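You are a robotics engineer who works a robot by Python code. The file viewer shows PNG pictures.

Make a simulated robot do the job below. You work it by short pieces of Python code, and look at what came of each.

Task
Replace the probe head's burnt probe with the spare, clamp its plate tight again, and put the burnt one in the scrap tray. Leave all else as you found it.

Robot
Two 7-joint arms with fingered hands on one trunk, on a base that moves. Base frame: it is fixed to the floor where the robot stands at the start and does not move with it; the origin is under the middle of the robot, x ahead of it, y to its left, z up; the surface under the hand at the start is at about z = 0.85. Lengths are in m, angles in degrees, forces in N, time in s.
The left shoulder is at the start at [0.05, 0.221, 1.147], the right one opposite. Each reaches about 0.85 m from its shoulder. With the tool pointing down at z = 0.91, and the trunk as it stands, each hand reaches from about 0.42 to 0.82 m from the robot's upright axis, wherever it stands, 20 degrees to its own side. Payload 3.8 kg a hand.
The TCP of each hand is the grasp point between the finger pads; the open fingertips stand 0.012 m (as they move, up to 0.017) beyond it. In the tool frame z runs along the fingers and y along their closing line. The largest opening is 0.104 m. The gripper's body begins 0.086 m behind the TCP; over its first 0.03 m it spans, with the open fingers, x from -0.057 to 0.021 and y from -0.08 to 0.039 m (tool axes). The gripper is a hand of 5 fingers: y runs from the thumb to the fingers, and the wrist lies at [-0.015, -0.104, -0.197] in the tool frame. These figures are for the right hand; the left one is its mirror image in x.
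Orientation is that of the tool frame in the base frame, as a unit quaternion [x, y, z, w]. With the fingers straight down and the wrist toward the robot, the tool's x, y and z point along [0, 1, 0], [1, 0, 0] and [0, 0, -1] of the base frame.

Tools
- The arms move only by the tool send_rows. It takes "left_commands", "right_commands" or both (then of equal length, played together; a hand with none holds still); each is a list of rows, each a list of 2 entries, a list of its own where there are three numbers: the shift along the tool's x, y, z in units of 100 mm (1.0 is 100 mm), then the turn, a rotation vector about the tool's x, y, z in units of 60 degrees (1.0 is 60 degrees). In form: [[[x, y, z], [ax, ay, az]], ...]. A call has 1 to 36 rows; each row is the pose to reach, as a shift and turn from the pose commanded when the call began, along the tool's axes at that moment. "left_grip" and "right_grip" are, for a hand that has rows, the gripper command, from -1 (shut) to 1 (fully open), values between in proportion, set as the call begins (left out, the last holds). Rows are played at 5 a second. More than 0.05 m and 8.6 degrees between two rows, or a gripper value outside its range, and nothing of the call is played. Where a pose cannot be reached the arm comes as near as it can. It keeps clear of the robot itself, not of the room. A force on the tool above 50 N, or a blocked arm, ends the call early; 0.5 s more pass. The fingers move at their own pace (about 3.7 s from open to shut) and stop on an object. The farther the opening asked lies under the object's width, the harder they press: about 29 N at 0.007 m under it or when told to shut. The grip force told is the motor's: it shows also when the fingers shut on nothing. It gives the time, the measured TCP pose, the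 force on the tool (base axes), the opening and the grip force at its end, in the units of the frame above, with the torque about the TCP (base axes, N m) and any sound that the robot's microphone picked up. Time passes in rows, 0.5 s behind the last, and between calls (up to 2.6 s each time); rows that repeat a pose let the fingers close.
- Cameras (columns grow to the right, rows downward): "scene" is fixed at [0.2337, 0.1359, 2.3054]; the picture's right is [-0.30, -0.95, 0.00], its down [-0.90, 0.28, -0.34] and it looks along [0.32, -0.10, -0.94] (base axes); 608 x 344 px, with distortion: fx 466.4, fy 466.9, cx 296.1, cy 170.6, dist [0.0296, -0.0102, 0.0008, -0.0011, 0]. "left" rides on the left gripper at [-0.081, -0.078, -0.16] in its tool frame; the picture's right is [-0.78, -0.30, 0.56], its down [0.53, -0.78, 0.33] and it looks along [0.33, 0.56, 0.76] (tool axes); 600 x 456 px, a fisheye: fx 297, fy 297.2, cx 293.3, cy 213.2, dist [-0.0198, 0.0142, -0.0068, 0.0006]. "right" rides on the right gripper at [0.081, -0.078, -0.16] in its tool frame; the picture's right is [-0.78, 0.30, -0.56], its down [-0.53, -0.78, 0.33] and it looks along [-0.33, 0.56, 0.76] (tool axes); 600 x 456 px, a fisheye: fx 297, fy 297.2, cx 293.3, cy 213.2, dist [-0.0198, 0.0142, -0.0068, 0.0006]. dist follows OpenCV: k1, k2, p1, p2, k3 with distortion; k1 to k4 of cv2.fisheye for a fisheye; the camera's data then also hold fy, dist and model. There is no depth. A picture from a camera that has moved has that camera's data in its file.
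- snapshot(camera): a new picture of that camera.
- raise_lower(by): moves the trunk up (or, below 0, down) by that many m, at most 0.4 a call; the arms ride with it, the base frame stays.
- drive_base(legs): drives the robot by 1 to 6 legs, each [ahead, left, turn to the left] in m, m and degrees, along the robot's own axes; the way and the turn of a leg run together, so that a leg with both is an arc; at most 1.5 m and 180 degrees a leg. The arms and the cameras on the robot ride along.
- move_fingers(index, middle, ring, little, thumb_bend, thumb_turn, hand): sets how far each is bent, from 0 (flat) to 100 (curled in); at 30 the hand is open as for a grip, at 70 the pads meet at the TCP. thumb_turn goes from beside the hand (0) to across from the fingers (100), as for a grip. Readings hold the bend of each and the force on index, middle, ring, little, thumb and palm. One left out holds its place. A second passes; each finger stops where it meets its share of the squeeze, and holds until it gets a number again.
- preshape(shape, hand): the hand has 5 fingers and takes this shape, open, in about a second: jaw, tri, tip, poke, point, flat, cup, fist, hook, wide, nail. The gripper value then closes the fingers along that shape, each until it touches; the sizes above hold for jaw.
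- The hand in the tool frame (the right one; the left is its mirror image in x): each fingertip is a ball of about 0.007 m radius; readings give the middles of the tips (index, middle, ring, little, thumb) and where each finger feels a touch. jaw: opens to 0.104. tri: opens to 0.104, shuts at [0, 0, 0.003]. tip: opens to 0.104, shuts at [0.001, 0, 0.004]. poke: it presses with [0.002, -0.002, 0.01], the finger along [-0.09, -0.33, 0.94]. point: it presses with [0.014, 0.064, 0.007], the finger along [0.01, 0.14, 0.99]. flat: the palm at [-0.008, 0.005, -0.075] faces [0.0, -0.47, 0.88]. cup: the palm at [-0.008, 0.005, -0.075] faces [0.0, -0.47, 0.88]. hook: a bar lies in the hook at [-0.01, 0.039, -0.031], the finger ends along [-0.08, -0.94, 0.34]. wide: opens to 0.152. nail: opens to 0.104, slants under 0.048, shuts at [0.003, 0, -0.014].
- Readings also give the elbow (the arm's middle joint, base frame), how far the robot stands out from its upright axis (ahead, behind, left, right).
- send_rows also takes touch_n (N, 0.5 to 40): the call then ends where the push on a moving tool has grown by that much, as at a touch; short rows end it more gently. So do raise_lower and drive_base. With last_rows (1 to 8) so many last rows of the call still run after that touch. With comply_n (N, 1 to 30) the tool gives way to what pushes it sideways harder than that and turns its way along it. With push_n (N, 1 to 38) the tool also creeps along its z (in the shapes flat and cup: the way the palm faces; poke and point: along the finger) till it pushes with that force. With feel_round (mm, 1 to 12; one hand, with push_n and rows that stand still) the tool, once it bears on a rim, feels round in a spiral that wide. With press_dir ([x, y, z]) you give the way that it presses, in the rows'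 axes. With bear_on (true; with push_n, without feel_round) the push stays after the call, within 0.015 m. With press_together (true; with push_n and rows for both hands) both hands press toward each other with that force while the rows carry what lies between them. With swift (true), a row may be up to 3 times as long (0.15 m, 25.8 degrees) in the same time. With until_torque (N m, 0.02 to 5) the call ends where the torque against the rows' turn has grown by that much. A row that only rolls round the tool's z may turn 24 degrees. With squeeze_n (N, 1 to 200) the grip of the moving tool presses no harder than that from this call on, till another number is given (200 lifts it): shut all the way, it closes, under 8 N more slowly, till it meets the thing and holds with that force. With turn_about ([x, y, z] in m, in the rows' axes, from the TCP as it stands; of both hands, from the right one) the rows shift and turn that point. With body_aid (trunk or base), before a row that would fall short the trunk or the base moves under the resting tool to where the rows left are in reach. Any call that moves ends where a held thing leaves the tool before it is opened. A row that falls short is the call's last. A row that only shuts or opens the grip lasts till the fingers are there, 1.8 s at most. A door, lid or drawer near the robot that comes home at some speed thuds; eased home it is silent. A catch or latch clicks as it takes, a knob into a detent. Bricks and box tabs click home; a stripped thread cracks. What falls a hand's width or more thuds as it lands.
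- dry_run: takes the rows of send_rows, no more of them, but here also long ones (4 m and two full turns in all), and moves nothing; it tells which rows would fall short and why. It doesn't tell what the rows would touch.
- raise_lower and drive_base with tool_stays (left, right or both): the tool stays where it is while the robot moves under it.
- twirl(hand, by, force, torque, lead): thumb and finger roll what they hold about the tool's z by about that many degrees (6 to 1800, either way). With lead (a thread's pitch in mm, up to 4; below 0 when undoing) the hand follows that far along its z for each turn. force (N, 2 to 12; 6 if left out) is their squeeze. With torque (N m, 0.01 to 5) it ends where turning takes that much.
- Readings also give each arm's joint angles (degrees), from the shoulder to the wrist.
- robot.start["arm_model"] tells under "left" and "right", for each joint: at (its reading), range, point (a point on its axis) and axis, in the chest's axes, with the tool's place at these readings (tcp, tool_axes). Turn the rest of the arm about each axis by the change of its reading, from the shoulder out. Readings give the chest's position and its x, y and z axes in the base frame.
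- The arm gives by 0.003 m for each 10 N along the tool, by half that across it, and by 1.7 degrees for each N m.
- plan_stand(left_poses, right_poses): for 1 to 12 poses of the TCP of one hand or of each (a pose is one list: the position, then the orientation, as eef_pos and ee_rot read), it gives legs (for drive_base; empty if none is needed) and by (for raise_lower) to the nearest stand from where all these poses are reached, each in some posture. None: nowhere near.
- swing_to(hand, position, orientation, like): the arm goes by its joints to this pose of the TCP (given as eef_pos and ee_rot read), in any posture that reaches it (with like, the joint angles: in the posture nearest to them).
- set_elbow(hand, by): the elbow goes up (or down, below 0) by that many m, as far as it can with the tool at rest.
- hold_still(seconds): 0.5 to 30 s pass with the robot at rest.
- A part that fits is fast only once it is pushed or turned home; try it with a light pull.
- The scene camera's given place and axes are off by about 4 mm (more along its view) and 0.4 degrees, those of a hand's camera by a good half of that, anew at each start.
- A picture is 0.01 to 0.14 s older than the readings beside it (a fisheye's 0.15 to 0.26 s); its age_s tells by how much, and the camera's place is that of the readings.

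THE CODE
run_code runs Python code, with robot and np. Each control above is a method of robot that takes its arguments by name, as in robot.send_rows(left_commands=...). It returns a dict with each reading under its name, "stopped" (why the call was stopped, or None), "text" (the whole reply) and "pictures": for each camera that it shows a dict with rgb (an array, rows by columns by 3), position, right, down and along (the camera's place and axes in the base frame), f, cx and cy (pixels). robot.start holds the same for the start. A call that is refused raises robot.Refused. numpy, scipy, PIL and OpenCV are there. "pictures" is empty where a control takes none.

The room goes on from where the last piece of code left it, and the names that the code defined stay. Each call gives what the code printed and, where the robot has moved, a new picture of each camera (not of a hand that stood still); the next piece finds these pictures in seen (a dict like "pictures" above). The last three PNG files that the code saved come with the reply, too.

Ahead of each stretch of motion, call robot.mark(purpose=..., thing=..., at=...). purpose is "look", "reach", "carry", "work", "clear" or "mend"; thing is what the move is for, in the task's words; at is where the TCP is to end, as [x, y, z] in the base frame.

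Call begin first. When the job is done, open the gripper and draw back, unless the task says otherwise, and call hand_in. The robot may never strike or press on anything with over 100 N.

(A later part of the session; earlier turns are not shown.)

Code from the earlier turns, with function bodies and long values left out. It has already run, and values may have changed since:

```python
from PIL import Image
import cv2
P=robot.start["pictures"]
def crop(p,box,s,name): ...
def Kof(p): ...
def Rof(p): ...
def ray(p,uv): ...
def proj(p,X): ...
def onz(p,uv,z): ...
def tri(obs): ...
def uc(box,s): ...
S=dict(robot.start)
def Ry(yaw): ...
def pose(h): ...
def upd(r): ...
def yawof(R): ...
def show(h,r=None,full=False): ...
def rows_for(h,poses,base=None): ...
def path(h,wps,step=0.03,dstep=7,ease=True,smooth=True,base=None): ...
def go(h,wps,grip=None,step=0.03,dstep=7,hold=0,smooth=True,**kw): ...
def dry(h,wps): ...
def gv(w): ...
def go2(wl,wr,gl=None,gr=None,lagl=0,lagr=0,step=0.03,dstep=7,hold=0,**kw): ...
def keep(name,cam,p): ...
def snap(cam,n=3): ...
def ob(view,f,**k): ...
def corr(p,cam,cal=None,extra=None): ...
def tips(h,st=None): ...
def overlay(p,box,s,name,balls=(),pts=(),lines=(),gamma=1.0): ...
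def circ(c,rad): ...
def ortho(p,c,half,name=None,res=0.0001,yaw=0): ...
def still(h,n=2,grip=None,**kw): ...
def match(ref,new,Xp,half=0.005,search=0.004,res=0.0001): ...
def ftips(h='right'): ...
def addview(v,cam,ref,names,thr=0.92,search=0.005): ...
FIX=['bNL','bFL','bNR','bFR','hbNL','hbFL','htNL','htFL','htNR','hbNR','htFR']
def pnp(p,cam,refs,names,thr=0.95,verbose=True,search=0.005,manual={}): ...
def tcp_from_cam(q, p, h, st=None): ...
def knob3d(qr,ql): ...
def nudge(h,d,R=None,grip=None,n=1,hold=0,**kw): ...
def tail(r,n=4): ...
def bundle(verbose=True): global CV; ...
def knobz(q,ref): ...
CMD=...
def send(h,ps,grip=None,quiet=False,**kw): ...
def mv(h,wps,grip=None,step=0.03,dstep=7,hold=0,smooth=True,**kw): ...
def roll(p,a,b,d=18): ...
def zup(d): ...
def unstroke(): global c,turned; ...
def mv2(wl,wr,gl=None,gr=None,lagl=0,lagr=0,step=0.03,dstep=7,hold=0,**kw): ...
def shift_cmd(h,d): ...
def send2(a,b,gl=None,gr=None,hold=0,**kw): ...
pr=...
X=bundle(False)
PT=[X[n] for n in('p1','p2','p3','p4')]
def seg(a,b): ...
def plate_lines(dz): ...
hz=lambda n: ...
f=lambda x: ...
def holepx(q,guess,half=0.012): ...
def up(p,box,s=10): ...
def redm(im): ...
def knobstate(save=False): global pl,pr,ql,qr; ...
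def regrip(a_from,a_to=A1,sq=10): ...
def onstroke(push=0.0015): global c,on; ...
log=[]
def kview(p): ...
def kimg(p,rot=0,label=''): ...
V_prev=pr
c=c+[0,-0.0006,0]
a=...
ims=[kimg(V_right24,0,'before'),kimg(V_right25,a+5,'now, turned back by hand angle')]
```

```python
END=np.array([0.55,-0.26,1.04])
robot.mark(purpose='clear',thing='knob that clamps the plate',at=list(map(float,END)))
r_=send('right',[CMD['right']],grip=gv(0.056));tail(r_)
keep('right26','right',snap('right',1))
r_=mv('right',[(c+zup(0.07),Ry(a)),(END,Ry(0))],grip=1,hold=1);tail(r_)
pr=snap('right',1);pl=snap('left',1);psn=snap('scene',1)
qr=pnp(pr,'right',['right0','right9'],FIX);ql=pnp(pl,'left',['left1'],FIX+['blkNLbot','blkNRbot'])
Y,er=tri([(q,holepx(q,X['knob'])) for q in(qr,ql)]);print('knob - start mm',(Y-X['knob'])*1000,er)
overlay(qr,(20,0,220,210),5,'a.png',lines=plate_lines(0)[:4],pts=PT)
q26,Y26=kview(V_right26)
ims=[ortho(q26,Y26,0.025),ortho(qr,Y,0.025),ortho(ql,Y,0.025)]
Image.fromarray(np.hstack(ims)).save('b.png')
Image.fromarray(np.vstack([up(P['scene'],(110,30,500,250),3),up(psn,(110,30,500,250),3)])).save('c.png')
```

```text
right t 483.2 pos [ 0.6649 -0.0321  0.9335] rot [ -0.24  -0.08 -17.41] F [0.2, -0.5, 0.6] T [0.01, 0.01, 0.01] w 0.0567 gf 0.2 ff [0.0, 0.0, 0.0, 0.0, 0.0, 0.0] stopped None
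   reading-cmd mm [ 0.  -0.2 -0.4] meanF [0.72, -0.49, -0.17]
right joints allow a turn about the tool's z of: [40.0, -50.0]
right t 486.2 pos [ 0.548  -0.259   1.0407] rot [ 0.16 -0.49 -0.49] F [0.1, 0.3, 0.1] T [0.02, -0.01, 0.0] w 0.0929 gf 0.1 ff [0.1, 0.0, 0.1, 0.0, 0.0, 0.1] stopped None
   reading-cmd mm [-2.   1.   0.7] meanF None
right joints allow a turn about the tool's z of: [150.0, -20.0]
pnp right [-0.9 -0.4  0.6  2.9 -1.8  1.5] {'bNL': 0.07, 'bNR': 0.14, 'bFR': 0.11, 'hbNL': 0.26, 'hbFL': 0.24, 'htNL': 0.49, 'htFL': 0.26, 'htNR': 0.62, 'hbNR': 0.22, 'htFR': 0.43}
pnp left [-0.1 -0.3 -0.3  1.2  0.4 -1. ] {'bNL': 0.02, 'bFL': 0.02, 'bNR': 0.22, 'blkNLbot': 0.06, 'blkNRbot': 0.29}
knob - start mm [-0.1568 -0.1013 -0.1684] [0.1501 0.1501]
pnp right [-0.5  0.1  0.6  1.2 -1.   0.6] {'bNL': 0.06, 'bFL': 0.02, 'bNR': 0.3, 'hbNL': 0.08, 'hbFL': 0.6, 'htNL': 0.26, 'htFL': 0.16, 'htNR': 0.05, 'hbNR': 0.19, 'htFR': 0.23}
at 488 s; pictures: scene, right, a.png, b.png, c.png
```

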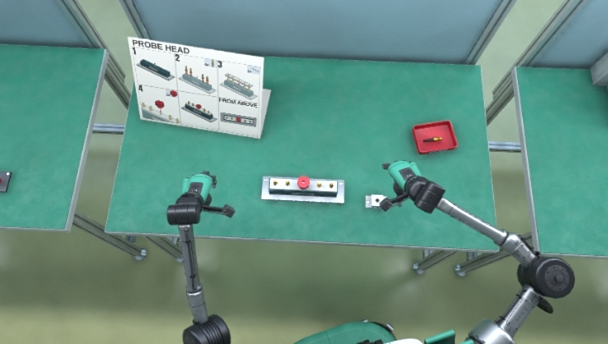

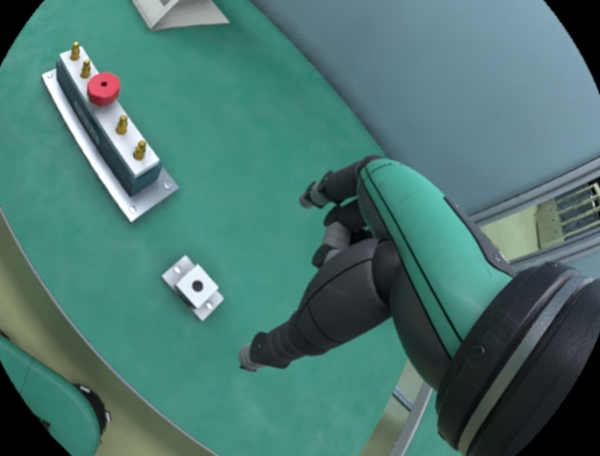

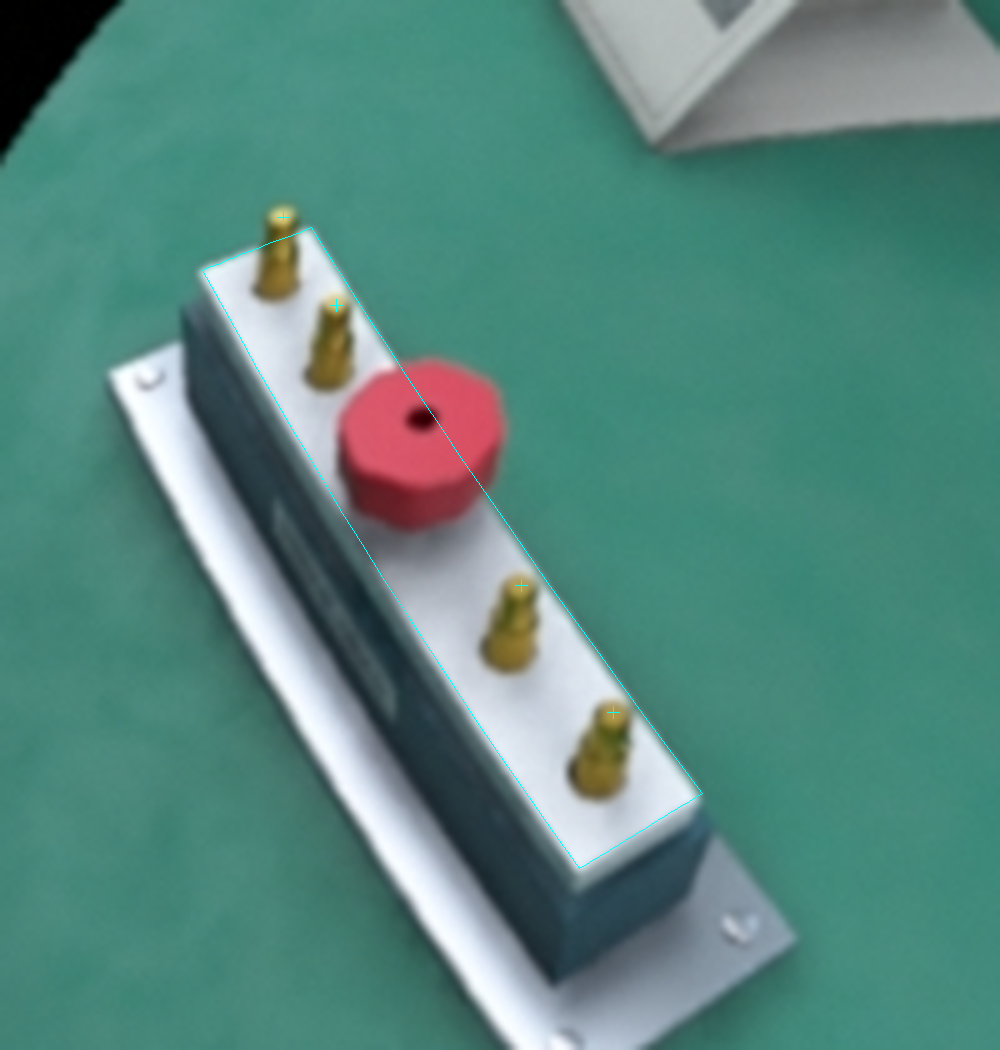

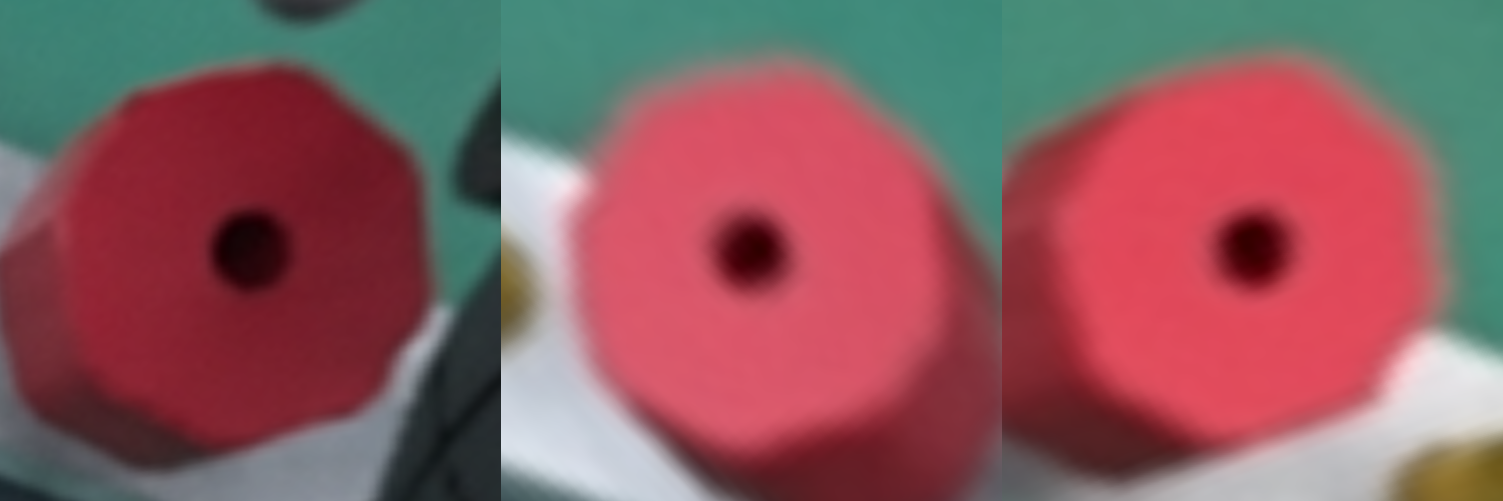

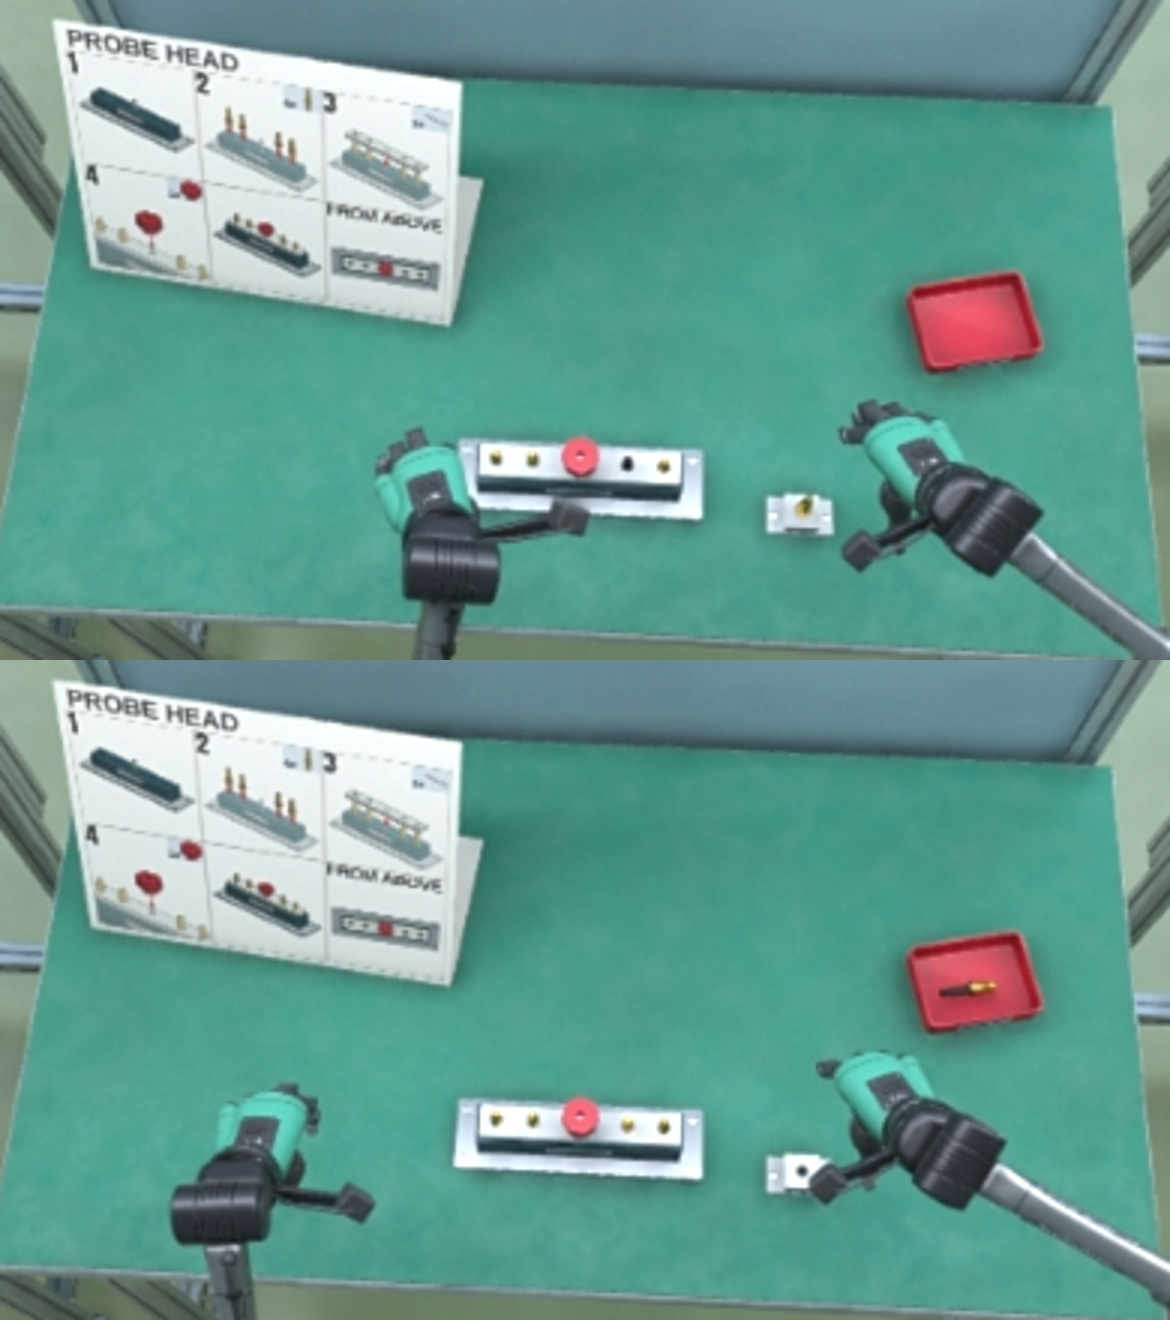

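Request:
hand_in()

```text
Handed in.
```

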